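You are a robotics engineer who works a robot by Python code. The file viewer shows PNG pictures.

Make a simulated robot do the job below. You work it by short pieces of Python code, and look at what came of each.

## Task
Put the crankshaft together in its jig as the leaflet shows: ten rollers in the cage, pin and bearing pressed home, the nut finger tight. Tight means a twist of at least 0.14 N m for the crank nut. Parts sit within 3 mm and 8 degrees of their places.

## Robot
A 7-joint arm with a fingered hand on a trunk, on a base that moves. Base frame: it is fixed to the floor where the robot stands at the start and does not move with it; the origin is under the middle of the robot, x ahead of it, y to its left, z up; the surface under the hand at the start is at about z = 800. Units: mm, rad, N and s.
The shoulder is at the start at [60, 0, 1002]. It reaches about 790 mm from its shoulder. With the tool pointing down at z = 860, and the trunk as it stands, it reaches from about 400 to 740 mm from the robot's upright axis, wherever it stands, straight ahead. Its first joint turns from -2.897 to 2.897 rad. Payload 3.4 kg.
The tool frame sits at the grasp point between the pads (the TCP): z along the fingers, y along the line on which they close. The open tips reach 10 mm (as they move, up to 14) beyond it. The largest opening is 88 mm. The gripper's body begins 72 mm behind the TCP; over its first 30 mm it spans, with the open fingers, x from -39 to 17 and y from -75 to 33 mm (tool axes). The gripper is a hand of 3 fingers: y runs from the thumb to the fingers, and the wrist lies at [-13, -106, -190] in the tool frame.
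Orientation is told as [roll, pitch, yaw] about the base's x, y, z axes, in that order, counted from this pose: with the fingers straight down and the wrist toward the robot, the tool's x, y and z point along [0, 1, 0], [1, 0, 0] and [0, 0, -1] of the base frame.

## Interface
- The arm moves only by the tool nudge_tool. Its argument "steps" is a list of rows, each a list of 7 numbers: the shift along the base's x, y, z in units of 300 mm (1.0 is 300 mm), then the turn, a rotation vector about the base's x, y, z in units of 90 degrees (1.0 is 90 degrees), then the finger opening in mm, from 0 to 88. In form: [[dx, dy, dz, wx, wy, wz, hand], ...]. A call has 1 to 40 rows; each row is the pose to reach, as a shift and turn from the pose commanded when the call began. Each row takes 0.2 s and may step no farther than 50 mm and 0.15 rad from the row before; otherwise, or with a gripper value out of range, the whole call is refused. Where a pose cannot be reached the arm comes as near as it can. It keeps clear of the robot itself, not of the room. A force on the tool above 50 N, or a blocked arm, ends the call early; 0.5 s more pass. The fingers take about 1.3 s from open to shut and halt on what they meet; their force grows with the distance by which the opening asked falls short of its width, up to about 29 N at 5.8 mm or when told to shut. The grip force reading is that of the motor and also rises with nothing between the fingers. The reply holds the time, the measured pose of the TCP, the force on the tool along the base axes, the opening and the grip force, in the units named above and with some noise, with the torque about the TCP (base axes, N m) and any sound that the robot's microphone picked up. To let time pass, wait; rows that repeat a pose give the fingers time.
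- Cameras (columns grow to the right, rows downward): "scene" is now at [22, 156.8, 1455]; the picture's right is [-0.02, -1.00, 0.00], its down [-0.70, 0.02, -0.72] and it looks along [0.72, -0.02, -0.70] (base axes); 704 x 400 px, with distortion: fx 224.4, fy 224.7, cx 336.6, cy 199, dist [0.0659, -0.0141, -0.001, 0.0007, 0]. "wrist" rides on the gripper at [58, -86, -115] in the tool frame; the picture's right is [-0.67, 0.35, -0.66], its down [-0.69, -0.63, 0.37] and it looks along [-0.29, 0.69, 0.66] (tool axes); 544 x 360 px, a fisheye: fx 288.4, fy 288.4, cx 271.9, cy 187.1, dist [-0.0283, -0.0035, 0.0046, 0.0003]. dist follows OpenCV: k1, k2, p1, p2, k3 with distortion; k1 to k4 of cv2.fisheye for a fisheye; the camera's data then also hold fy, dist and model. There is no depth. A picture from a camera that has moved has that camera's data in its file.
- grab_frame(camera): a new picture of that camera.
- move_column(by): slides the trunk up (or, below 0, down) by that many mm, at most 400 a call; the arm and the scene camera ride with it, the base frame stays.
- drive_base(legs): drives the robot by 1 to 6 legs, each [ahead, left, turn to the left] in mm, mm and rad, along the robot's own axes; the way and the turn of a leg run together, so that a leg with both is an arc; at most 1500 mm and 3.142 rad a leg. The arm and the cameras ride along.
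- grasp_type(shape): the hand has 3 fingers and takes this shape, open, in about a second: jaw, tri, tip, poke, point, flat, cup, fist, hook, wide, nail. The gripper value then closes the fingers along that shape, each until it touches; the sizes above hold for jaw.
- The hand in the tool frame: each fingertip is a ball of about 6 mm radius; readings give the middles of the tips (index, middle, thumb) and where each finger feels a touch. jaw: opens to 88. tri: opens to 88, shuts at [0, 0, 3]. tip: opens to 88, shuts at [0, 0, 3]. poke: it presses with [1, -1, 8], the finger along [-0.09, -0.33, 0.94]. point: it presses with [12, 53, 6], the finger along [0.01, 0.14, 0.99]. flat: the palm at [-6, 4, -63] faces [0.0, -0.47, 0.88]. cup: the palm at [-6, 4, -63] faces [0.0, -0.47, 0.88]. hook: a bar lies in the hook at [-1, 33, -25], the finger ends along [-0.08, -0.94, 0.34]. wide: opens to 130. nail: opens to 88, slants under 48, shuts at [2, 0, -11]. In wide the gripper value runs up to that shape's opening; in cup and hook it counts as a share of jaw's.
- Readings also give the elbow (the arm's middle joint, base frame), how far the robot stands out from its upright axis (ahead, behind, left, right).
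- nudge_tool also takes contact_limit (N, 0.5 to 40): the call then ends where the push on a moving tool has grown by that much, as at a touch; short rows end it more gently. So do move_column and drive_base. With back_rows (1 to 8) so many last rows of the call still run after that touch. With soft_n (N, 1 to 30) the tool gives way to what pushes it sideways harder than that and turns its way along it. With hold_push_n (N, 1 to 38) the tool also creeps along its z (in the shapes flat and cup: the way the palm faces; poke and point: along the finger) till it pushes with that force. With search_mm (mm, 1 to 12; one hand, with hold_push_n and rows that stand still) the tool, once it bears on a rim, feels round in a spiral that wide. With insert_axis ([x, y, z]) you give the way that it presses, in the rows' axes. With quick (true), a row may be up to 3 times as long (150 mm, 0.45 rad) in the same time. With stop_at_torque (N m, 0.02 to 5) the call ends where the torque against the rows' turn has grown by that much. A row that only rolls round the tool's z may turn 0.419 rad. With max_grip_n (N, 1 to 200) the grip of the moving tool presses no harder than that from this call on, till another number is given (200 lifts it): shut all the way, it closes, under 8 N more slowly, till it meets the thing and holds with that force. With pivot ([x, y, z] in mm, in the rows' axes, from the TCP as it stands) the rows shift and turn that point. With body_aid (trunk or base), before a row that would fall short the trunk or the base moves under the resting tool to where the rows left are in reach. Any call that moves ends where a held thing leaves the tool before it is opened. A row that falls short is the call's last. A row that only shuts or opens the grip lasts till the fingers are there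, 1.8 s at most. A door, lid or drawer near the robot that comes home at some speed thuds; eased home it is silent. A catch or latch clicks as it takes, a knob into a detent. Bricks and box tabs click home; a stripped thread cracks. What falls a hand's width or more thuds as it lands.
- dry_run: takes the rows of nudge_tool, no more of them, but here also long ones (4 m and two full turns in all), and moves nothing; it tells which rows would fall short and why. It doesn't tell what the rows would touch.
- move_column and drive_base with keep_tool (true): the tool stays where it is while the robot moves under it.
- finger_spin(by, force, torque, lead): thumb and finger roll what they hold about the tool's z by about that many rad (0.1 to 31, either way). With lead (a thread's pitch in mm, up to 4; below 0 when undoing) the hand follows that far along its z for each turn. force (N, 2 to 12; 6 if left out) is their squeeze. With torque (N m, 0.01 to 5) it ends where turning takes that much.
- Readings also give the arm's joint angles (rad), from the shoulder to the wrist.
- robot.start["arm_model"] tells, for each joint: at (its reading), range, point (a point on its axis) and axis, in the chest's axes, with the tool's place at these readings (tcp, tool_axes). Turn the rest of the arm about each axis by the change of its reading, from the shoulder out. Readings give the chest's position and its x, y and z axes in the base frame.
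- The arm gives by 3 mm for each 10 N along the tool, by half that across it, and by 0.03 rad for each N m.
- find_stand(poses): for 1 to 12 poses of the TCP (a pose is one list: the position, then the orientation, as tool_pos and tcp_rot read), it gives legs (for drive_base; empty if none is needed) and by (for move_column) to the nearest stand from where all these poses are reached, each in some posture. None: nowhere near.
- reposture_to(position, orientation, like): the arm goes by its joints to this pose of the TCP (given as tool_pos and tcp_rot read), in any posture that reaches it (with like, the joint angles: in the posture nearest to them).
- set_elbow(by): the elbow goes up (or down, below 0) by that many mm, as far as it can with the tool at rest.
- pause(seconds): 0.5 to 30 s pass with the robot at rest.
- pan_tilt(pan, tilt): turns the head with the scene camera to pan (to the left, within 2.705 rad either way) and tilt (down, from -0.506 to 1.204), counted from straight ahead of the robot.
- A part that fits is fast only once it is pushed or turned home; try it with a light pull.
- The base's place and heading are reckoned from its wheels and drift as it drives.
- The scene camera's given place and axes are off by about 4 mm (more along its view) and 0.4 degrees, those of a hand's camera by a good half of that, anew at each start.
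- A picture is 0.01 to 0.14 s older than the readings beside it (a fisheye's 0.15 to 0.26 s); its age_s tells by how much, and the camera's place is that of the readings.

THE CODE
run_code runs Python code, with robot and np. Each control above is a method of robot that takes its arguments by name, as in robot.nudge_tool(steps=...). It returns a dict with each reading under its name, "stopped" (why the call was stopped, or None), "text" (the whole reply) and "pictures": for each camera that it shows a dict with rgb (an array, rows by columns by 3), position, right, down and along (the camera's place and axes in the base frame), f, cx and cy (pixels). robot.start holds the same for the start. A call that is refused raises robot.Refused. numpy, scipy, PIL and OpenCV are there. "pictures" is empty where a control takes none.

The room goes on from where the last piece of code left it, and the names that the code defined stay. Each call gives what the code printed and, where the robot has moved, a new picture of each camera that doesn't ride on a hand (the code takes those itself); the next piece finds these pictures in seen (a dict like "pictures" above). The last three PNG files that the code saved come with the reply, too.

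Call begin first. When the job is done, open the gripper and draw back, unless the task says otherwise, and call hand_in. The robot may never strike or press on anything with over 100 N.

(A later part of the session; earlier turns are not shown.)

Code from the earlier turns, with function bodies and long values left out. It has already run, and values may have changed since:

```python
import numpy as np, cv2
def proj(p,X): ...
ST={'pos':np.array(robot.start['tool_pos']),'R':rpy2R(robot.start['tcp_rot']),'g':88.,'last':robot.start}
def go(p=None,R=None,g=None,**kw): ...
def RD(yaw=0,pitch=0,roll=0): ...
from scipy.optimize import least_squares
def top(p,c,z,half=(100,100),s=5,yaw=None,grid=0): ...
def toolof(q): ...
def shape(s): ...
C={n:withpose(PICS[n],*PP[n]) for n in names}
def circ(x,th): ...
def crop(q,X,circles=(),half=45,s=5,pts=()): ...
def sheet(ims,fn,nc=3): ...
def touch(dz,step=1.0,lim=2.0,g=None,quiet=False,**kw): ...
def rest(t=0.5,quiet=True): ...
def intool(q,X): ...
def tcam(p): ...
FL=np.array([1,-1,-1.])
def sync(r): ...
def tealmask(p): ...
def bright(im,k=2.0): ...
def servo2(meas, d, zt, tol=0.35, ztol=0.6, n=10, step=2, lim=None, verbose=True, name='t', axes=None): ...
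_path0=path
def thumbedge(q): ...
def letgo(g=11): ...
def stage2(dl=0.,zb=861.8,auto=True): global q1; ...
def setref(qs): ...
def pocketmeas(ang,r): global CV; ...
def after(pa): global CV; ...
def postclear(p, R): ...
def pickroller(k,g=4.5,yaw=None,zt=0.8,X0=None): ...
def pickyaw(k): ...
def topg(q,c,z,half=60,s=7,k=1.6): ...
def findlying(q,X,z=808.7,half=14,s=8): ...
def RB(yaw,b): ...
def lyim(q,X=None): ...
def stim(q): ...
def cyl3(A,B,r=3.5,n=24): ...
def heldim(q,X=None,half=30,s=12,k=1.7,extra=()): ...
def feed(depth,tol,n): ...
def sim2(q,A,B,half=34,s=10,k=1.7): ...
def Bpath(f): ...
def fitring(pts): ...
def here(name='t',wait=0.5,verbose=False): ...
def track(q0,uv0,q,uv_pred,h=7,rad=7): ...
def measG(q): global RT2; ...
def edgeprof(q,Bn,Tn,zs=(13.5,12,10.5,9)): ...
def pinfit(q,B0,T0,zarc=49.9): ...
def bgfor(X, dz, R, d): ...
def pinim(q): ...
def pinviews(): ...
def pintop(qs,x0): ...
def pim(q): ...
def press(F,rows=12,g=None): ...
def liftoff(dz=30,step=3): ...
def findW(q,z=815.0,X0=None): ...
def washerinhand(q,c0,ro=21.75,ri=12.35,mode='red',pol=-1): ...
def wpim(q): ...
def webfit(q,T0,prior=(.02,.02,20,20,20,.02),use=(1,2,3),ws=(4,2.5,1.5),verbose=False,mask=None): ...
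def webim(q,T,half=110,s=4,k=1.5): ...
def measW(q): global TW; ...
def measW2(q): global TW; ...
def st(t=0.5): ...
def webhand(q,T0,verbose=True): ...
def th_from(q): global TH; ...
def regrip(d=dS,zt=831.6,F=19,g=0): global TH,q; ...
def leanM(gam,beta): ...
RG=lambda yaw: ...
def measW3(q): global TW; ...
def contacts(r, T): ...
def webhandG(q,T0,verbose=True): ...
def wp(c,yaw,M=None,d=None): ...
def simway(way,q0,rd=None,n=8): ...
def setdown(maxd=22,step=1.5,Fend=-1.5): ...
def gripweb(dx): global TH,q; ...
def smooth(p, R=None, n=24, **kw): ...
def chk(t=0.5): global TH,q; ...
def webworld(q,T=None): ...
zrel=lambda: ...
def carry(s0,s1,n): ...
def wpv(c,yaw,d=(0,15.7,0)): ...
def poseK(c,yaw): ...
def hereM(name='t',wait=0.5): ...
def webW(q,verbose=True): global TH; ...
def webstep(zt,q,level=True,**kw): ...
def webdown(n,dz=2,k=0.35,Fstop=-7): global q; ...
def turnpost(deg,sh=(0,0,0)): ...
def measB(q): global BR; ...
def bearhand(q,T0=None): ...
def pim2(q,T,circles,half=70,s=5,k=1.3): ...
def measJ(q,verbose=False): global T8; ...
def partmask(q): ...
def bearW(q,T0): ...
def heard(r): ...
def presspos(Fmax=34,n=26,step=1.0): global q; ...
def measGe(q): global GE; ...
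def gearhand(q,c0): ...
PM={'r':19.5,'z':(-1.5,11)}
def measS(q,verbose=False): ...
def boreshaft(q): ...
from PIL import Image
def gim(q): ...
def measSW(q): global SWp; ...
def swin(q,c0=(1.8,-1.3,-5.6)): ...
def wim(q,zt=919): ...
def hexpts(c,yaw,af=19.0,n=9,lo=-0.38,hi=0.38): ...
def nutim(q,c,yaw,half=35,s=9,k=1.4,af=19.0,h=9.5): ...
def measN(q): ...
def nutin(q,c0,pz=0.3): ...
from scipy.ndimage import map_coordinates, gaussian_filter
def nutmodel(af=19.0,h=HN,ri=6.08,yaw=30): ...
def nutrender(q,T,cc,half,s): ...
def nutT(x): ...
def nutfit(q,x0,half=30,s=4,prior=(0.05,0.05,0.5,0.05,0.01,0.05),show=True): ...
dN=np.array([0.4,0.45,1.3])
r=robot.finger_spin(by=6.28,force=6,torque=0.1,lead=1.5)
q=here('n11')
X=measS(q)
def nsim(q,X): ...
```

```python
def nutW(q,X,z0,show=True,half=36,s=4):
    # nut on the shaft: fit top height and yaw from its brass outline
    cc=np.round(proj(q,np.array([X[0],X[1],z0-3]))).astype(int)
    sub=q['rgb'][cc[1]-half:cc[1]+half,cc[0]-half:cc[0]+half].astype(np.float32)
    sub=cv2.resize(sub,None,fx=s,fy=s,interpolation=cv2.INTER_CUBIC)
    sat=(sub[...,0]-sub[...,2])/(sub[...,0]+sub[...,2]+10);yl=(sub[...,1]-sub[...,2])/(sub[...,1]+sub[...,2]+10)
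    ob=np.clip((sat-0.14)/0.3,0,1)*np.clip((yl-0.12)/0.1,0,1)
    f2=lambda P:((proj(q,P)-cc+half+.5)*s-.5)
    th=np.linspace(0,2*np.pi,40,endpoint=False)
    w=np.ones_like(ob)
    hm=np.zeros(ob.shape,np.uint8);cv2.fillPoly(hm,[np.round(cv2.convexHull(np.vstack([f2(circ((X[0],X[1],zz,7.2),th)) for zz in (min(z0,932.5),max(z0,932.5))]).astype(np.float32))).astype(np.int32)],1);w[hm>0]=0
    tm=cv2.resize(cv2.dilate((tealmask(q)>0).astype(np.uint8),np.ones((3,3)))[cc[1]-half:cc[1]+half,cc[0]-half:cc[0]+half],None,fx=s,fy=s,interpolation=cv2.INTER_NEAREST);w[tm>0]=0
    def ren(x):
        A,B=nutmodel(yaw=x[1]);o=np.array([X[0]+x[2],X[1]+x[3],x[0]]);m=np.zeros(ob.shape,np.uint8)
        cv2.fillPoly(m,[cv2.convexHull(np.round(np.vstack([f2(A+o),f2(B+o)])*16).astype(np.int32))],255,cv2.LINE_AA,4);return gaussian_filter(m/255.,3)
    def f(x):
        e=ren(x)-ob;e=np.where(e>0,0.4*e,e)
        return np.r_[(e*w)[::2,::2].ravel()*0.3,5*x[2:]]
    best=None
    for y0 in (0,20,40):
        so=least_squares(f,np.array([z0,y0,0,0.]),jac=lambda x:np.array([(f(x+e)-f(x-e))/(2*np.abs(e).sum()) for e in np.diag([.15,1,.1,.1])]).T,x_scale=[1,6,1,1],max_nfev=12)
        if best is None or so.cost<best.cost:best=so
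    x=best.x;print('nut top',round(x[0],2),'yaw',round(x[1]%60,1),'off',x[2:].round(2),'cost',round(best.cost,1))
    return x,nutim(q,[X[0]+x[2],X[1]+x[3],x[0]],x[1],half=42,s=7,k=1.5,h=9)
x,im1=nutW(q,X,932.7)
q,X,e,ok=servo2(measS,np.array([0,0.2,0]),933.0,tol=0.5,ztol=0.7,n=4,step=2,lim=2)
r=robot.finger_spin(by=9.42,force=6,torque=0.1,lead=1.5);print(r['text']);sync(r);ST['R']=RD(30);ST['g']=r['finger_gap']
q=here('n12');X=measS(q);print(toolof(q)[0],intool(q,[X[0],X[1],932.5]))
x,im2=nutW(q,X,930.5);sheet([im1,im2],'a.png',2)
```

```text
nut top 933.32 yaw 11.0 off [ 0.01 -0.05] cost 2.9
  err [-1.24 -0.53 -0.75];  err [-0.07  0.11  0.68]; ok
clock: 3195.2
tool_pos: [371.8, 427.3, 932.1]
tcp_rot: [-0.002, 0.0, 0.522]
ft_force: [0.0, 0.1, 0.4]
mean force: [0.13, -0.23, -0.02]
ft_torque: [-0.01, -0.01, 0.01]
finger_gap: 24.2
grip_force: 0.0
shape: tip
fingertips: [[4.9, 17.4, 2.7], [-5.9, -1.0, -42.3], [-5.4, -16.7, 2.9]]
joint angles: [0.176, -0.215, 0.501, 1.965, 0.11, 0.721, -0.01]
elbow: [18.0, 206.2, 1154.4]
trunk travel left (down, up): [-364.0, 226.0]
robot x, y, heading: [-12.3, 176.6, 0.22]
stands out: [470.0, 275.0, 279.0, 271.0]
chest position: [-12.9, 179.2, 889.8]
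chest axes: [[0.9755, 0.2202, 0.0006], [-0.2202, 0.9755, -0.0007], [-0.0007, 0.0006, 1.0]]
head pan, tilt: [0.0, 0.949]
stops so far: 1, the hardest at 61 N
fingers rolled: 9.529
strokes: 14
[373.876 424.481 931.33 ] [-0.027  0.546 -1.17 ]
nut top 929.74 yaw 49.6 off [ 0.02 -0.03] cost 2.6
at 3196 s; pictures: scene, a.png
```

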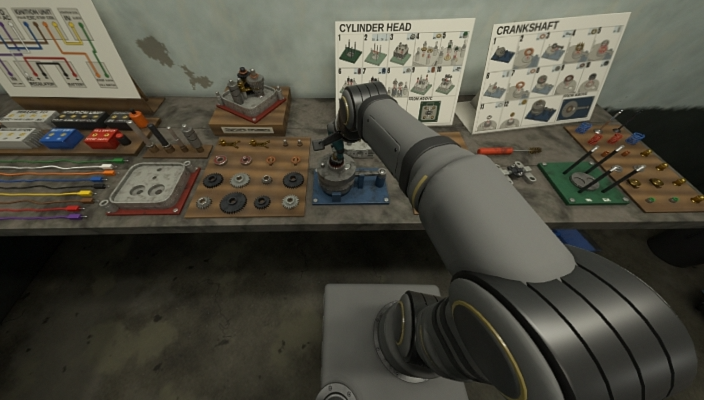

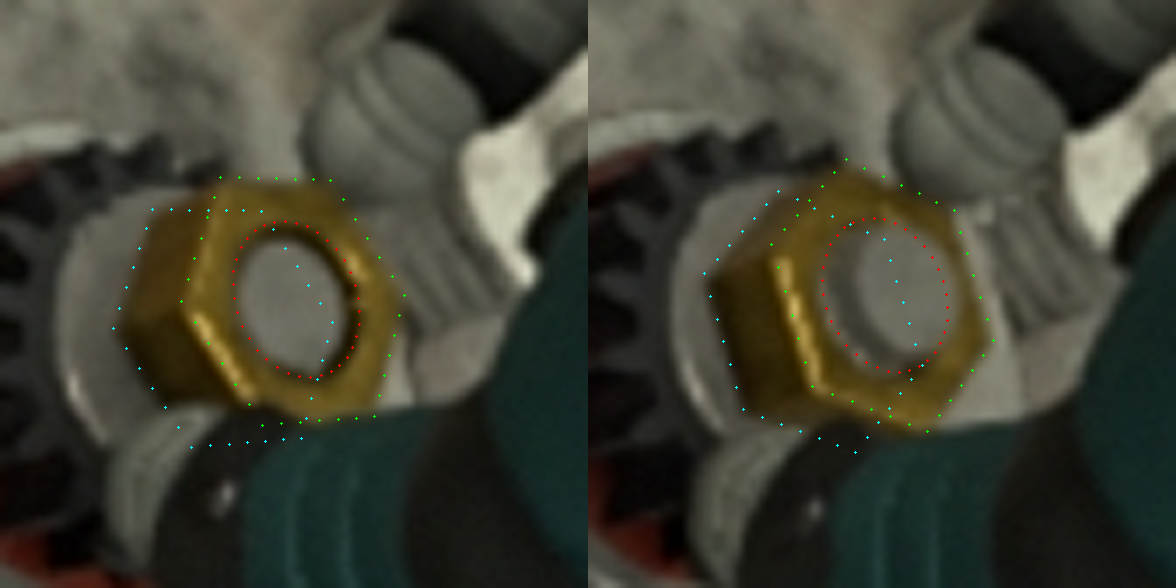

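```python
q,X,e,ok=servo2(measS,np.array([0,0.2,0]),929.9,tol=0.55,ztol=0.5,n=5,step=2,lim=2)
r=robot.finger_spin(by=7.0,force=8,torque=0.1,lead=1.2);print(r['text']);sync(r);ST['R']=RD(30);ST['g']=r['finger_gap']
q=here('n13');X=measS(q);print(toolof(q)[0],intool(q,[X[0],X[1],932.5]))
x,im3=nutW(q,X,928.2);sheet([im2,im3],'a.png',2)
```

```text
err [ 0.29  0.15 -1.43];  err [0.31 0.68 0.99];  err [ 0.18  0.76 -0.45];  err [-0.09 -0.37 -0.21]; ok
clock: 3230.1
tool_pos: [381.5, 441.0, 928.1]
tcp_rot: [-0.004, -0.002, -0.965]
ft_force: [-0.1, -0.2, -0.4]
mean force: [0.33, 0.37, 0.53]
ft_torque: [0.01, 0.0, -0.01]
finger_gap: 25.5
grip_force: 0.1
shape: tip
fingertips: [[0.4, 17.9, 2.8], [-7.6, -3.3, -40.2], [-0.1, -19.4, 2.3]]
joint angles: [-0.141, 0.363, 0.686, 1.417, -0.813, 1.726, 2.004]
elbow: [146.6, 256.3, 1126.0]
trunk travel left (down, up): [-364.0, 226.0]
robot x, y, heading: [-12.3, 176.6, 0.22]
stands out: [476.0, 275.0, 324.0, 271.0]
chest position: [-12.7, 179.4, 890.2]
chest axes: [[0.9755, 0.2202, 0.0003], [-0.2202, 0.9755, -0.0009], [-0.0005, 0.0008, 1.0]]
head pan, tilt: [0.0, 0.949]
stops so far: 1, the hardest at 61 N
fingers rolled: 6.999
strokes: 10
[382.972 437.263 927.328] [-12.917   5.264  -5.11 ]
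nut top 926.7 yaw 16.4 off [0.03 0.  ] cost 2.0
at 3231 s; pictures: scene, a.png
```

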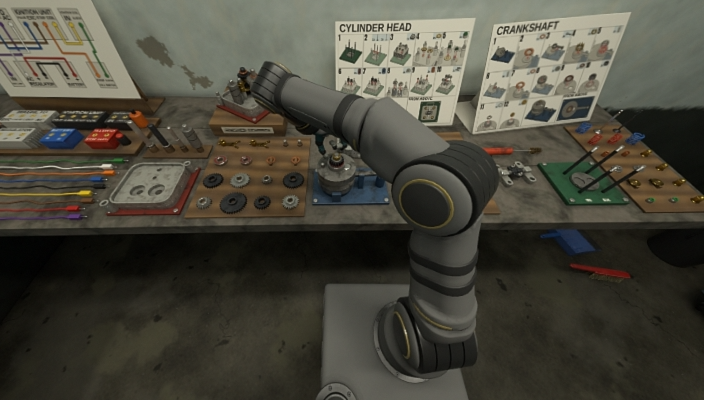

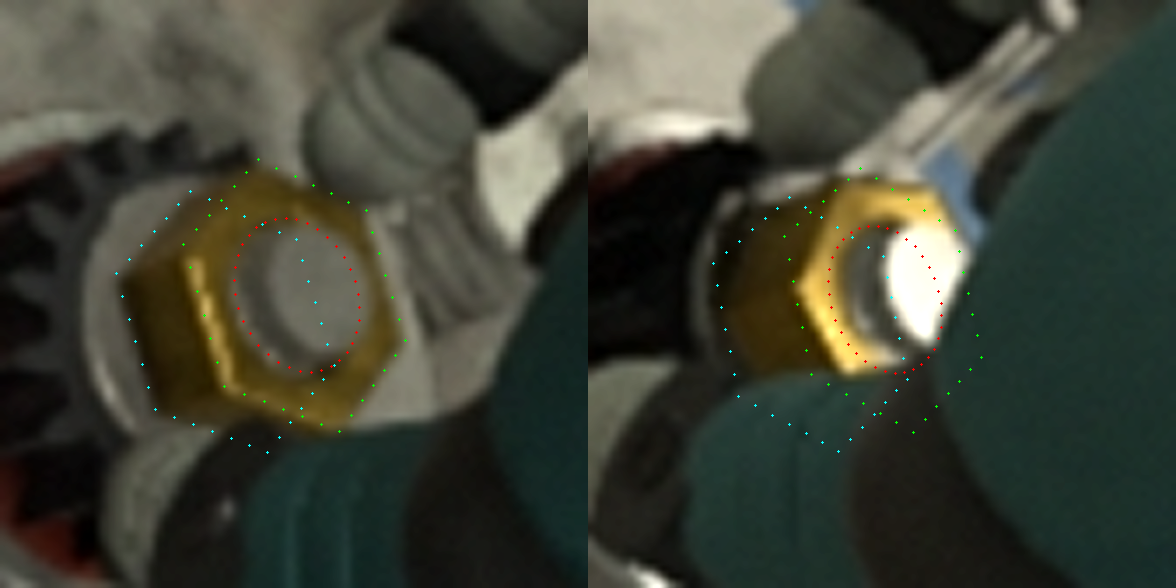

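```python
r=rest(0.5);sync(r);ST['g']=r['finger_gap'];print(r['mean force'],r.get('touch'))
Image.fromarray(C['n13']['rgb']).resize((1088,720),Image.LANCZOS).save('b.png')
r=go(ST['pos']+[0,0,45],None,None,step=4,contact_limit=4,quiet=True);print(r['stopped'])
r=go([380,432,975],RD(30),None,quiet=True,astep=0.1);print(r['joint angles'])
r=go([382,434,960],RD(30),50.,quiet=True)
PM['r']=0.1
q=here('n14');X=measS(q,True);print(toolof(q)[0])
x,im=nutW(q,X,928);Image.fromarray(im).save('a.png')
Image.fromarray(q['rgb']).resize((1088,720),Image.LANCZOS).save('c.png')
```

```text
[-0.16, 0.03, 0.23] None
None
[0.009, -0.169, 0.358, 1.799, 0.037, 0.86, 0.047]
pose t [375.152 424.904 888.963] rot deg [ 0.012 -0.013  0.   ] [49, 38, 7] 0.2
[382.46  433.389 959.54 ]
nut top 929.02 yaw 33.6 off [ 0.01 -0.  ] cost 4.6
at 3239 s; pictures: scene, b.png, a.png, c.png
```

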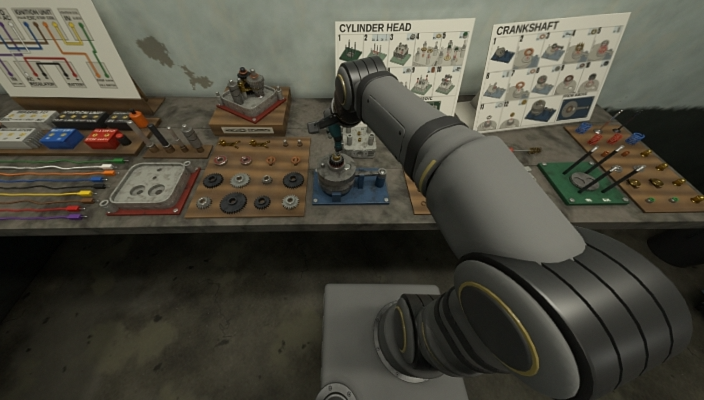

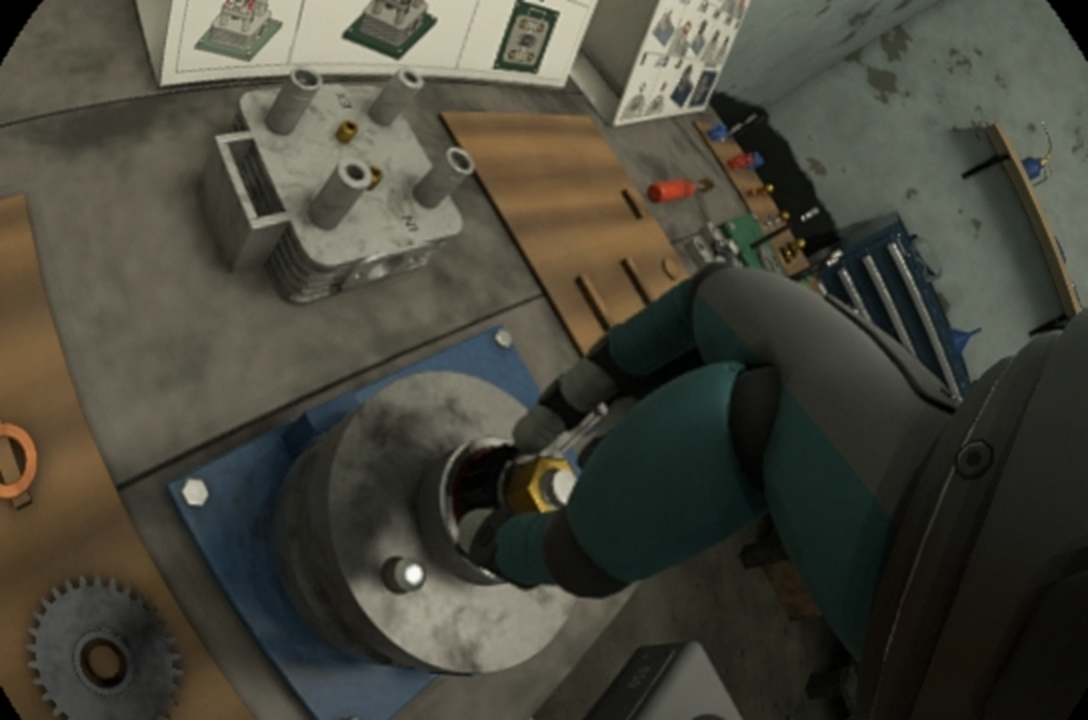

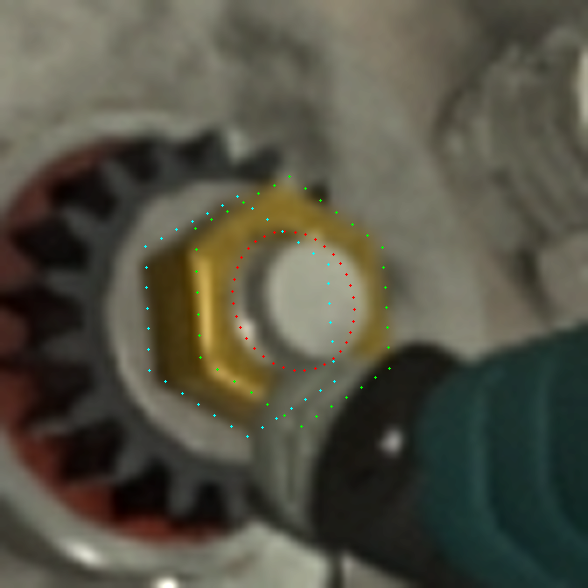

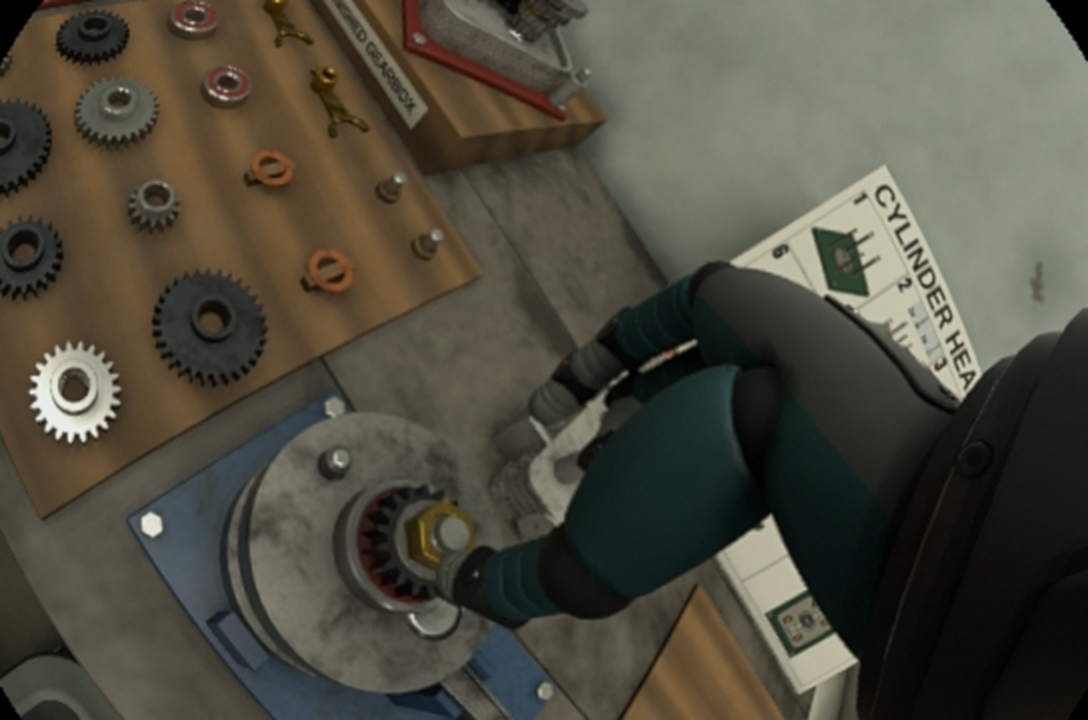

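```python
r=go([377,427,965],RD(33),None,quiet=True)
r=shape('tri');r=go(None,None,32.,quiet=True);r=rest(0.5);print(r['fingertips'])
q=here('n15');X=measS(q);x,im=nutW(q,X,928.6)
PM.update(r=11.5,z=(0,9))
q,X,e,ok=servo2(measS,np.array([-0.4,0.0,0]),938,tol=0.7,ztol=1.2,n=4,step=4,lim=2)
q,X,e,ok=servo2(measS,np.array([-0.4,0.0,0]),929.0,tol=0.5,ztol=0.6,n=7,step=2,lim=2)
x,im2=nutW(q,X,928.6);sheet([im,im2],'a.png',2)
def tqavg(n=6,dt=0.5):
    A=[];Fm=[];hs=[]
    for i in range(n):
        r=rest(dt);A.append(r['ft_torque']);Fm.append(r['mean force'])
        if heard(r):hs.append(heard(r))
    if hs:print('HEARD',hs)
    return np.mean(A,0),np.mean(Fm,0),r
t0,f0,r=tqavg(10);print(t0,f0,r['fingertips'],r.get('touch'))
```

```text
[[6.9, 21.4, 2.8], [-7.8, 22.2, 2.9], [0.3, -23.5, 1.5]]
nut top 928.53 yaw 38.0 off [ 0.   -0.01] cost 3.2
  err [ -2.15  -1.4  -25.77];  err [-0.34  0.79 -0.27];  err [ 0.66 -0.6  -0.66];  err [-0.23  0.58  0.94]; ok
  err [-0.23  0.55 -8.05];  err [ 0.06  0.08 -0.38]; ok
nut top 928.81 yaw 38.9 off [ 0.01 -0.05] cost 3.3
[ 0.001 -0.012  0.007] [-0.112 -0.169 -0.032] [[6.9, 21.4, 2.8], [-7.8, 22.2, 2.9], [0.3, -23.5, 1.5]] None
at 3256 s; pictures: scene, a.png
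```

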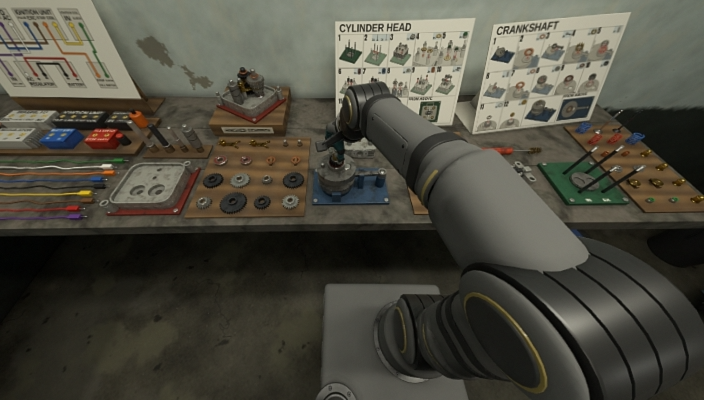

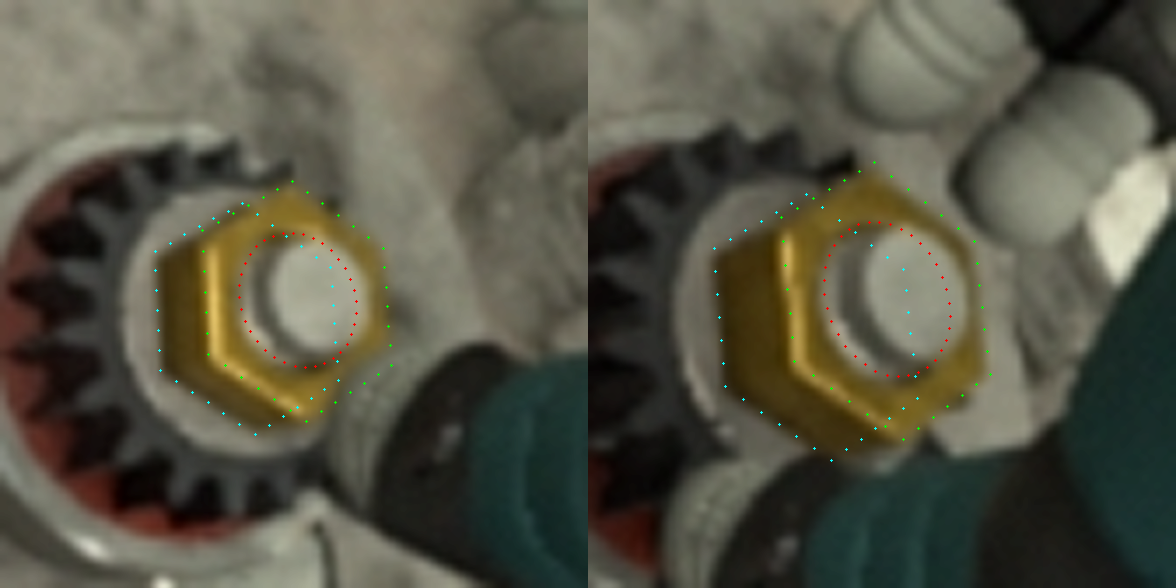

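```python
r=go(None,RD(40),None,quiet=True)
q,X,e,ok=servo2(measS,np.array([-0.4,0.0,0]),929.0,tol=0.5,ztol=0.6,n=6,step=2,lim=2)
r=_path0([(None,None,0.)],hold=6,max_grip_n=10,quiet=True)
t,f,r=tqavg(5);print('closed',t,f,r['fingertips'],r.get('touch'),r['finger_gap'],r['grip_force'])
yaw=40.
for i in range(5):
    yaw-=3
    r=go(None,RD(yaw),None,quiet=True,stop_at_torque=0.3)
    st_=r['stopped'];h=heard(r)
    t,f,r=tqavg(5);print(yaw,(t-t0).round(3),f.round(1),r['fingertips'],r['finger_gap'],r['grip_force'],st_,h)
    if st_ or abs(t[2]-t0[2])>0.2 or np.linalg.norm(f)>10:break
q=here('n16');X=measS(q);print(toolof(q)[0],intool(q,X));x,im=nutW(q,X,928.6);Image.fromarray(im).save('a.png')
```

```text
err [ 0.27 -0.96 -1.44];  err [0.41 0.49 0.75];  err [0.4  0.5  0.75];  err [ 0.2  -0.22 -0.44]; ok
closed [ 0.006 -0.012  0.036] [ 0.562  0.958 -0.128] [[8.2, 12.0, 2.8], [-6.5, 12.6, 2.4], [1.3, -14.1, 2.1]] [[4.4, 9.3, 2.9], [-5.4, 9.5, 4.4], [0.4, -10.2, 2.0]] 14.1 9.9
37.0 [ 0.013 -0.01   0.045] [0.9 1.4 0.9] [[8.2, 12.0, 2.8], [-7.0, 13.0, 3.4], [0.6, -14.1, 1.3]] 14.1 9.8 None {}
34.0 [0.017 0.018 0.007] [ 0.4 -0.2  0. ] [[8.2, 12.0, 2.8], [-8.2, 12.0, 3.3], [-0.2, -13.6, 1.7]] 14.1 6.9 None {}
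31.0 [-0.011  0.002 -0.007] [ 1.4 -2.2  0. ] [[7.1, 11.8, 3.0], [-8.1, 10.9, 2.5], [-0.2, -13.9, 2.2]] 14.0 10.1 None {}
28.0 [ 0.003 -0.002  0.019] [ 1.2 -2.4  0.2] [[7.1, 11.8, 3.0], [-8.1, 10.9, 2.5], [-0.2, -13.9, 2.2]] 13.9 10.2 None {}
25.0 [-0.007 -0.002  0.043] [-0.4 -2.7 -0.1] [[7.1, 11.8, 3.0], [-8.1, 10.9, 2.5], [0.2, -13.6, 2.5]] 13.7 10.1 None {}
[375.419 426.757 929.774] [ 0.078 -1.108 12.77 ]
nut top 929.37 yaw 30.6 off [ 0.01 -0.04] cost 5.7
at 3283 s; pictures: scene, a.png
```

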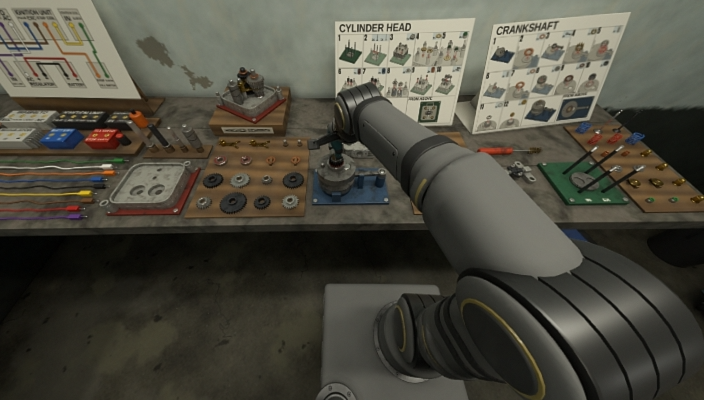

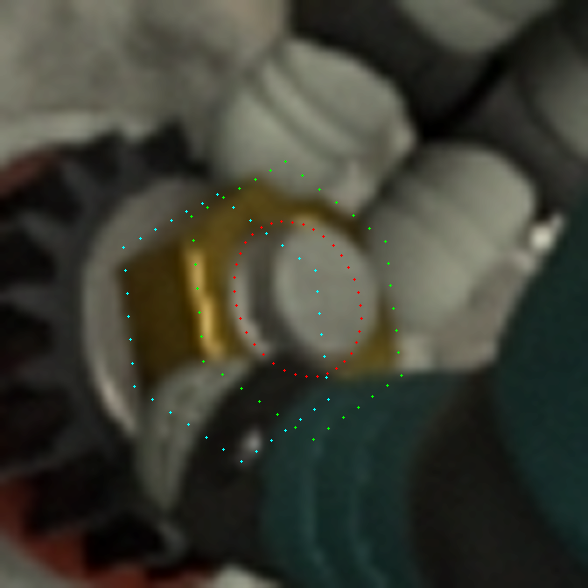

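```python
def turnsteps(yaw,yend,dy=5,tmax=0.2,n=3):
    f=np.array(ST['last'].get('mean force',[0,0,0]))
    while yaw-dy>=yend-1e-6:
        yaw-=dy
        lat=np.r_[np.clip(f[:2]*0.15,-0.6,0.6),np.clip(f[2]*0.12,-0.4,0.4)]
        r=go(ST['pos']+lat,RD(yaw),None,quiet=True,stop_at_torque=0.35)
        st_=r['stopped'];h=heard(r)
        t,f,r=tqavg(n);print(round(yaw,1),(t-t0).round(3),f.round(1),r['fingertips'],r['finger_gap'],r['grip_force'],r['tool_pos'][2],st_,h)
        if st_ or h or abs(t[2]-t0[2])>tmax or np.linalg.norm(f)>10:break
    return yaw
yaw=turnsteps(yaw,-30,tmax=0.12)
q=here('n17');X=measS(q);print(toolof(q)[0],intool(q,X),ST['last']['joint angles']);x,im=nutW(q,X,928.6);Image.fromarray(im).save('a.png')
```

```text
20.0 [-0.014  0.012  0.056] [-0.8 -2.3 -0.1] [[6.7, 10.0, 3.1], [-8.3, 9.7, 3.0], [0.2, -13.6, 2.5]] 13.6 10.1 929.8 None {}
15.0 [0.006 0.009 0.096] [ 0.7 -2.6  0.1] [[6.7, 10.0, 3.1], [-7.6, 11.0, 3.0], [-1.0, -13.9, 1.3]] 14.2 10.1 930.1 None {}
10.0 [0.022 0.015 0.15 ] [-0.6 -2.4  0.2] [[7.4, 12.6, 3.7], [-7.6, 10.7, 3.5], [-1.0, -13.9, 1.3]] 14.3 10.1 930.2 None {}
[375.957 423.67  929.494] [ 1.452 -1.158 12.493] [0.108, -0.185, 0.55, 1.944, -0.279, 0.796, 0.644]
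nut top 928.88 yaw 39.4 off [ 0.01 -0.03] cost 5.1
at 3290 s; pictures: scene, a.png
```

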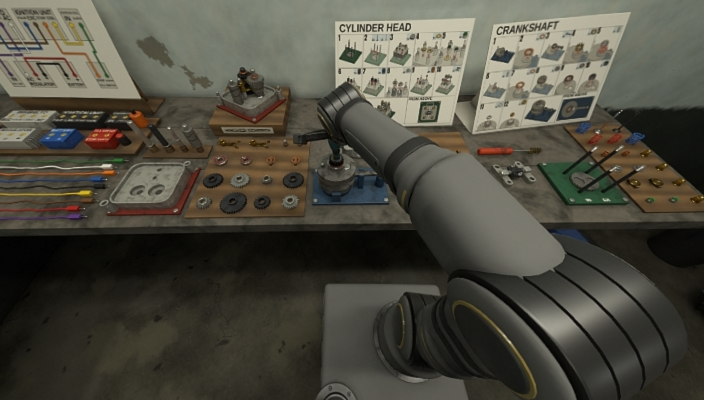

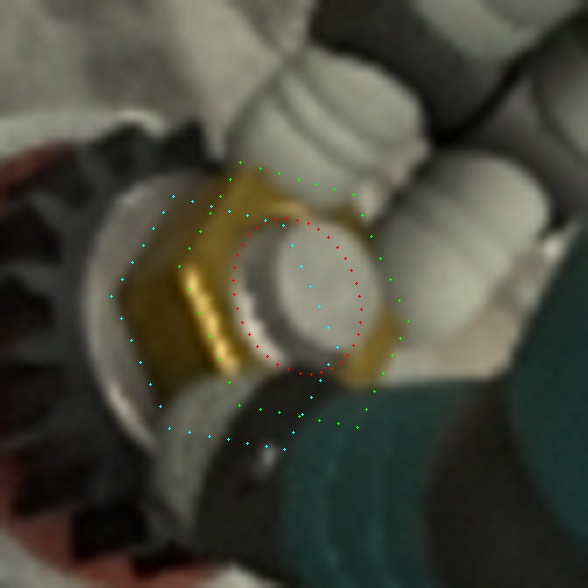

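```python
t,f,r=tqavg(8);print('now',(t-t0).round(3),f.round(1),r.get('touch'))
r=_path0([(None,None,0.)],hold=4,max_grip_n=15,quiet=True);print(heard(r),r['ft_torque'])
t,f,r=tqavg(6);print('15N',(t-t0).round(3),f.round(1),r['fingertips'],r.get('touch'),r['finger_gap'],r['grip_force'])
if t[2]-t0[2]<0.22:yaw=turnsteps(yaw,yaw-6,dy=3,tmax=0.22,n=4)
q=here('n18');X=measS(q);print(toolof(q)[0],intool(q,X),ST['last']['joint angles']);x,im=nutW(q,X,928.6);Image.fromarray(im).save('a.png')
```

```text
now [-0.008  0.014  0.13 ] [-0.5 -2.2  0.2] [[4.9, 9.0, 3.1], [-5.1, 7.3, 3.3], [0.6, -10.9, 1.5]]
{} [0.02, -0.02, 0.15]
15N [ 0.001 -0.001  0.135] [-1.3 -3.1 -0. ] [[7.4, 12.6, 3.7], [-8.6, 10.2, 1.9], [0.2, -12.7, 3.2]] [[5.5, 9.3, 2.9], [-5.4, 5.7, 2.2], [1.3, -9.9, 2.7]] 12.9 14.9
7.0 [ 0.014 -0.023  0.16 ] [-0.4 -2.9  0.1] [[5.9, 11.5, 3.0], [-8.4, 10.0, 2.9], [0.2, -13.6, 2.4]] 13.7 14.9 928.7 None {}
4.0 [ 0.022 -0.028  0.14 ] [-0.3 -2.4 -0.1] [[8.1, 12.2, 2.8], [-8.4, 10.0, 2.9], [0.7, -12.8, 1.7]] 13.2 15.2 929.4 None {}
[374.972 421.937 929.387] [ 2.993 -0.126 12.386] [0.129, -0.173, 0.599, 1.927, -0.358, 0.853, 0.801]
nut top 929.1 yaw 34.9 off [-0.   -0.03] cost 5.1
at 3303 s; pictures: scene, a.png
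```

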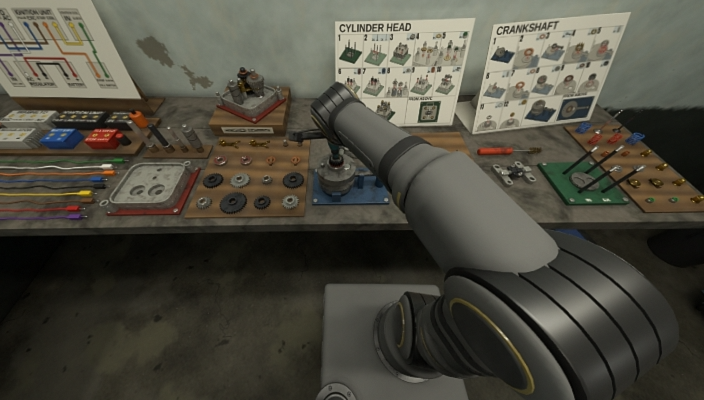

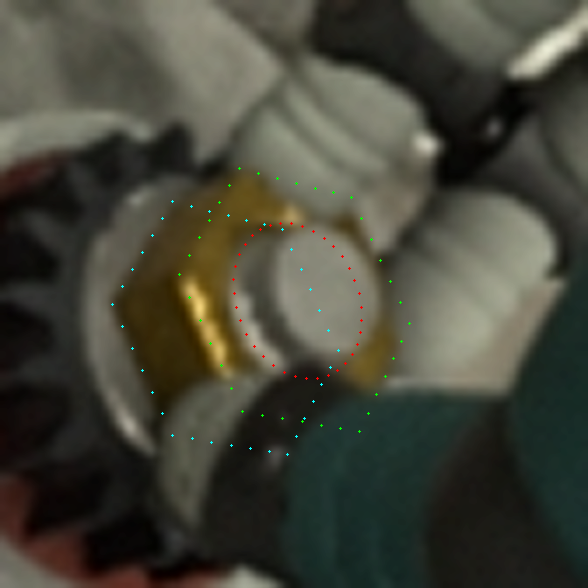

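```python
r=go(None,None,34.,quiet=True,hold=3);r=rest(0.5);print(r['mean force'],r.get('touch'))
r=go(ST['pos']+[0,2.5,0.5],RD(33),None,quiet=True,contact_limit=3)
q=here('n19');X=measS(q);print(toolof(q)[0],intool(q,X));x,im=nutW(q,X,928.6)
def ntop(q,z=928.5):
    X=measS(q);im=bright(np.array(top(q,X[:2],z,half=(22,22),s=10,yaw=0)),1.5).copy();return im
sheet([ntop(C[k]) for k in ['n14','n15','n16','n17','n18','n19']],'b.png',3)
Image.fromarray(im).save('a.png')
```

```text
[-0.07, -0.24, -0.41] None
[375.814 425.12  929.725] [ 0.884 -0.495 12.725]
nut top 928.94 yaw 35.3 off [ 0.01 -0.04] cost 2.1
at 3308 s; pictures: scene, b.png, a.png
```

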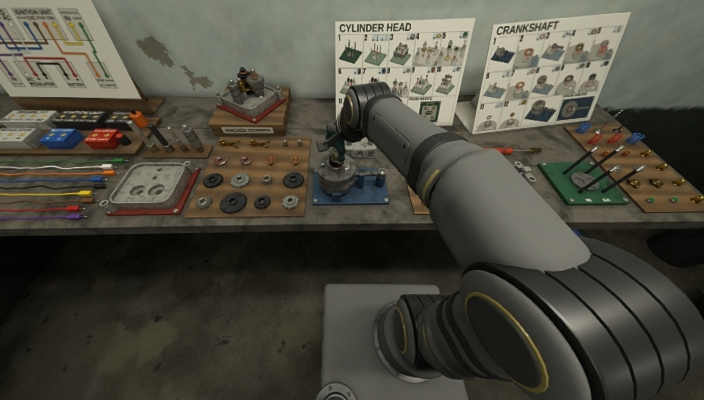

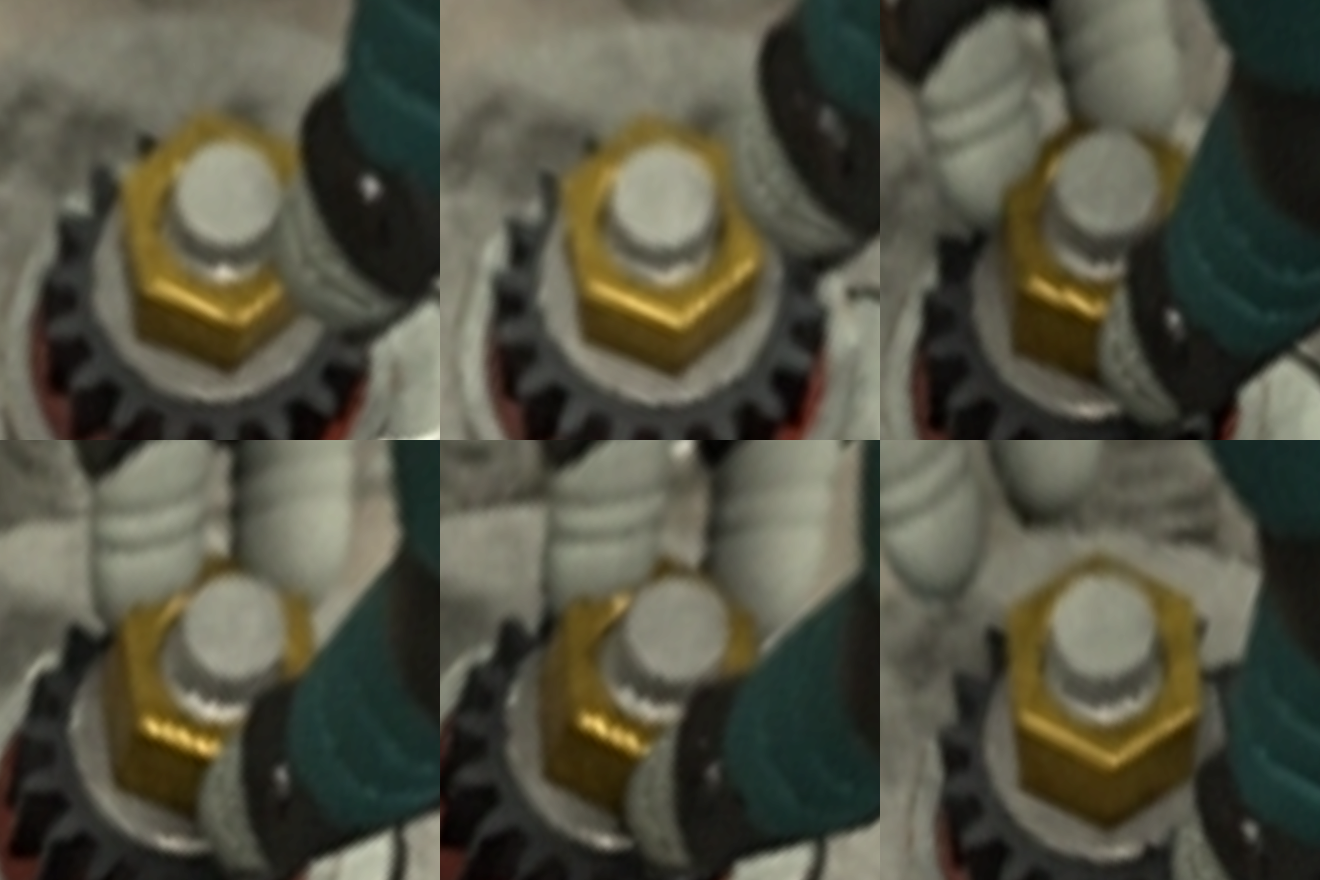

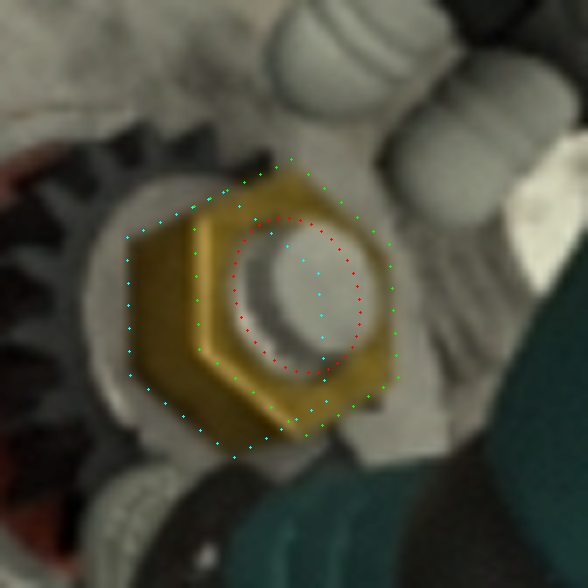

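```python
r=go(None,RD(27),30.,quiet=True,contact_limit=3)
q,X,e,ok=servo2(measS,np.array([0.2,-0.5,0]),928.9,tol=0.5,ztol=0.55,n=7,step=2,lim=2)
t0,f0,r=tqavg(8);print('zero',t0,f0)
r=_path0([(None,None,0.)],hold=6,max_grip_n=20,quiet=True)
t,f,r=tqavg(3);print('closed',(t-t0).round(3),f.round(1),r['fingertips'],r.get('touch'),r['finger_gap'],r['grip_force'])
yaw=27.
for i in range(6):
    yaw-=4
    r=go(None,RD(yaw),None,quiet=True,astep=0.04,stop_at_torque=0.3)
    st_=r['stopped'];h=heard(r);t1=r['ft_torque'][2]
    t,f,r=tqavg(2);print(yaw,'first',t1,(t-t0).round(3),f.round(1),r['fingertips'],r['finger_gap'],r['grip_force'],st_,h)
    if st_ or h or t[2]-t0[2]>0.23 or np.linalg.norm(f)>12:break
t,f,r=tqavg(8);print('held',(t-t0).round(3),f.round(1),r.get('touch'))
q=here('n20');X=measS(q);print(toolof(q)[0],intool(q,X));x,im=nutW(q,X,928.6);Image.fromarray(np.hstack([im,cv2.resize(ntop(q),(588,588))])).save('a.png')
```

```text
err [-0.38  0.27 -1.3 ];  err [ 0.25 -0.33  0.07]; ok
zero [-0.02   0.01  -0.015] [ 0.107  0.049 -0.006]
closed [ 0.027 -0.047 -0.005] [ 1.1 -1.2 -0.2] [[7.9, 11.9, 3.3], [-6.8, 11.6, 3.2], [-0.2, -12.5, 2.0]] [[6.9, 9.2, 2.7], [-4.3, 9.6, 5.6], [1.1, -10.1, 1.5]] 12.9 15.1
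23.0 first 0.02 [ 0.02  -0.07   0.045] [ 1.  -2.5  0.3] [[6.1, 11.7, 2.8], [-8.3, 11.2, 2.9], [-0.2, -12.5, 2.0]] 12.7 20.0 None {}
19.0 first 0.04 [ 0.025 -0.04   0.045] [ 0.9 -1.9  0.1] [[6.1, 11.7, 2.8], [-7.6, 11.8, 3.5], [-1.1, -12.6, 1.9]] 12.9 19.6 None {}
15.0 first 0.08 [ 0.   -0.03  0.07] [ 0.8 -4.3  0. ] [[5.5, 10.5, 2.7], [-7.6, 11.8, 3.5], [-0.5, -12.9, 2.0]] 12.2 20.5 None {}
11.0 first 0.08 [0.005 0.    0.14 ] [-1.3 -3.4 -0.2] [[5.5, 10.5, 2.7], [-8.3, 11.3, 3.2], [-0.5, -12.9, 2.0]] 11.9 19.7 None {}
7.0 first 0.16 [0.025 0.    0.185] [-1.1 -3.4  0.1] [[5.5, 10.5, 2.7], [-8.3, 11.3, 3.2], [-0.5, -12.9, 2.0]] 11.5 19.4 None {}
3.0 first 0.16 [ 0.03  -0.005  0.175] [-1.5 -4.   0.1] [[5.5, 10.5, 2.7], [-8.3, 11.3, 3.2], [-1.0, -12.8, 3.3]] 12.0 20.8 None {}
held [ 0.002 -0.004  0.199] [-1.7 -5.  -0. ] [[4.9, 7.7, 3.3], [-3.8, 7.6, 5.2], [0.9, -10.5, 2.0]]
[374.684 423.773 928.908] [ 1.617 -0.481 11.904]
nut top 929.0 yaw 18.9 off [-0.   -0.03] cost 5.6
at 3334 s; pictures: scene, a.png
```

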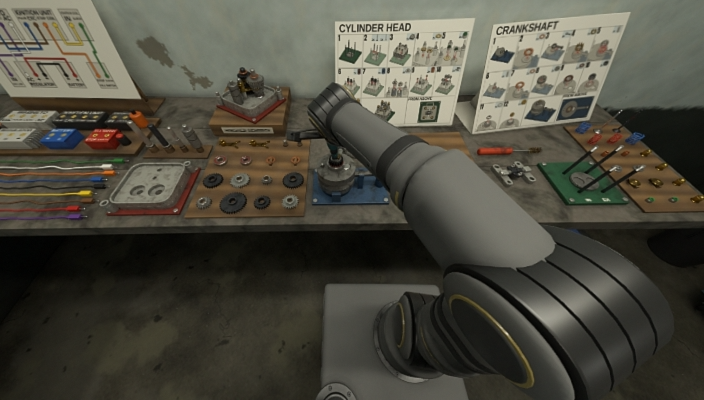

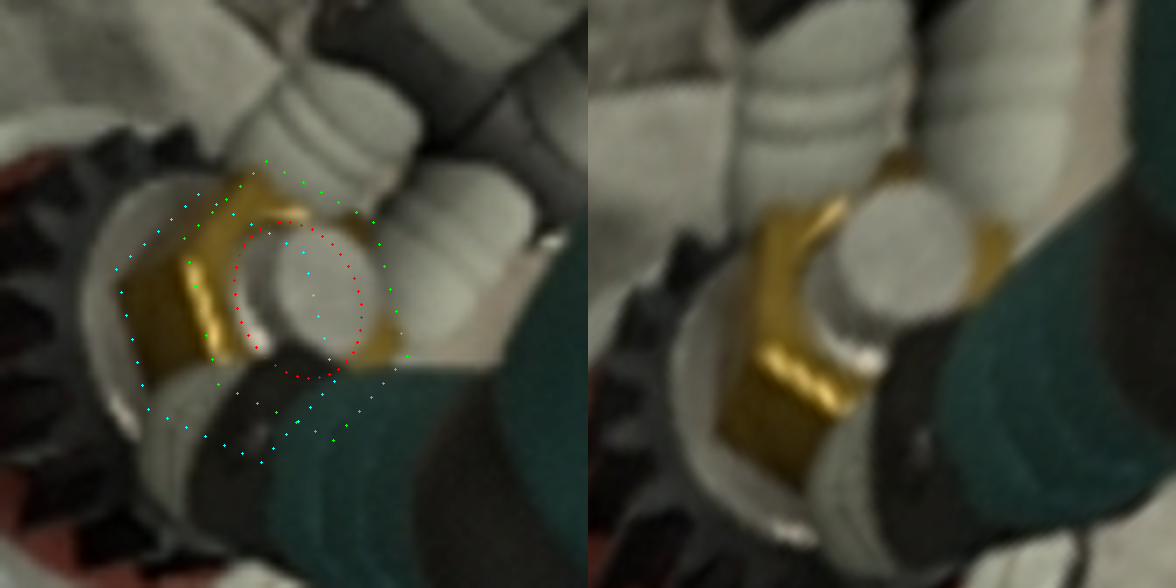

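```python
for i in range(4):
    yaw-=3
    r=go(None,RD(yaw),None,quiet=True,astep=0.03,stop_at_torque=0.2)
    st_=r['stopped'];h=heard(r);t1=r['ft_torque'][2]
    t,f,r=tqavg(5);print(yaw,'first',t1,'raw',t[2].round(3),(t-t0).round(3),f.round(1),r['fingertips'],r['finger_gap'],r['grip_force'],st_,h)
    if st_ or h or t[2]>0.215 or np.linalg.norm(f)>12:break
t,f,r=tqavg(10);print('held',t.round(3),(t-t0).round(3),f.round(1),r.get('touch'))
q=here('n21');X=measS(q);print(toolof(q)[0],intool(q,X));sheet([ntop(C['n20']),ntop(q)],'a.png',2)
```

```text
0.0 first 0.2 raw 0.168 [-0.004 -0.032  0.183] [-1.5 -5.6  0. ] [[7.0, 12.4, 2.3], [-7.2, 11.6, 2.7], [1.0, -12.8, 2.9]] 11.5 20.6 None {}
-3.0 first 0.23 raw 0.182 [ 0.012 -0.04   0.197] [-1.6 -6.  -0. ] [[7.0, 12.4, 2.3], [-7.2, 11.6, 2.7], [-0.3, -12.4, 1.9]] 11.4 19.5 None {}
-6.0 first 0.18 raw 0.166 [-0.002 -0.032  0.181] [-2.2 -5.  -0.1] [[7.0, 12.4, 2.3], [-7.2, 11.6, 2.7], [-0.1, -11.6, 1.8]] 11.5 20.3 None {}
-9.0 first 0.24 raw 0.188 [-0.002 -0.046  0.203] [-3.9 -5.8 -0.1] [[7.0, 12.4, 2.3], [-7.2, 11.6, 2.7], [0.1, -13.1, 1.7]] 11.3 19.7 None {}
held [-0.015 -0.027  0.188] [ 0.005 -0.037  0.203] [-3.8 -5.8  0.2] [[6.7, 9.6, 3.0], [-6.0, 6.2, 3.8], [1.5, -8.8, 2.2]]
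[374.268 423.917 929.139] [ 1.557 -0.098 12.136]
at 3353 s; pictures: scene, a.png
```

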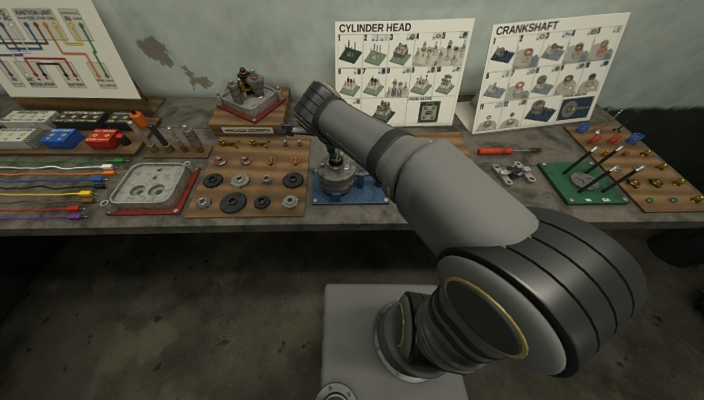

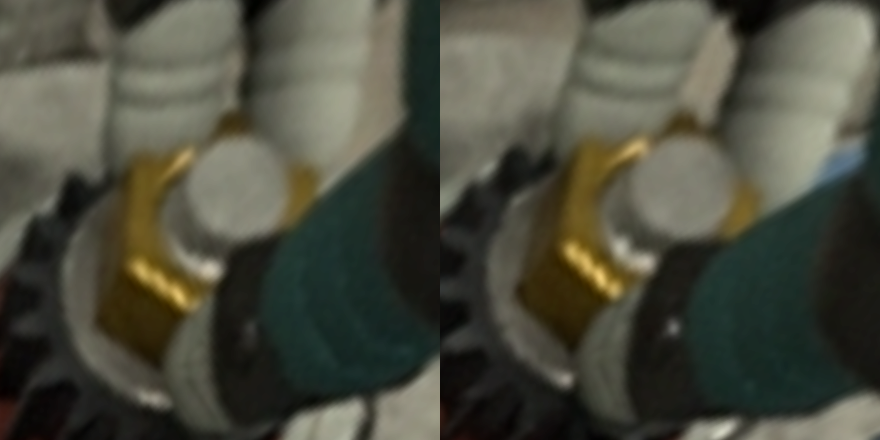

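```python
for i in range(5):
    yaw-=4
    lat=np.r_[np.clip((f[:2]-f[:2]/np.linalg.norm(f[:2])*4.0)*0.12,-0.4,0.4),0]
    r=go(ST['pos']+lat,RD(yaw),None,quiet=True,astep=0.035,stop_at_torque=0.2)
    st_=r['stopped'];h=heard(r);t1=r['ft_torque'][2]
    t,f,r=tqavg(5);print(yaw,'first',t1,'raw',t[2].round(3),f.round(1),r['fingertips'],r['finger_gap'],r['grip_force'],r['tool_pos'][2],st_,h)
    if st_ or h or t[2]>0.235 or np.linalg.norm(f)>12:break
t,f,r=tqavg(10);print('held',t.round(3),f.round(1),r.get('touch'),r['joint angles'])
q=here('n22');X=measS(q);print(toolof(q)[0],intool(q,X));sheet([ntop(C['n21']),ntop(q)],'a.png',2)
```

```text
-13.0 first 0.17 raw 0.166 [-1.5 -5.2 -0. ] [[7.0, 12.4, 2.3], [-8.0, 9.4, 3.0], [0.2, -11.7, 1.7]] 11.6 19.8 929.2 None {}
-17.0 first 0.21 raw 0.2 [-2.1 -3.3 -0.2] [[5.6, 13.2, 2.8], [-8.0, 9.4, 3.0], [-0.4, -12.1, 1.7]] 11.9 19.6 929.2 None {}
-21.0 first 0.16 raw 0.166 [-2.1 -4.2 -0.1] [[6.3, 13.0, 2.6], [-8.0, 9.4, 3.0], [-0.8, -12.2, 2.8]] 11.9 20.5 929.3 None {}
-25.0 first 0.21 raw 0.208 [-3.9 -3.7  0.1] [[5.0, 11.9, 2.8], [-8.0, 9.4, 3.0], [-1.3, -13.3, 1.8]] 11.6 20.0 929.3 None {}
-29.0 first 0.24 raw 0.218 [-2.1 -3.4  0. ] [[5.0, 11.9, 2.8], [-8.0, 9.4, 3.0], [-1.3, -13.3, 1.8]] 11.6 20.0 929.6 None {}
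held [-0.012 -0.008  0.184] [-2.5 -3.8  0. ] [[6.0, 9.5, 2.9], [-6.5, 7.2, 3.3], [1.1, -9.8, 1.8]] [0.08, 0.065, 0.764, 1.73, -0.709, 1.314, 1.571]
[374.322 424.828 929.594] [ 1.351 -0.339 12.591]
at 3375 s; pictures: scene, a.png
```

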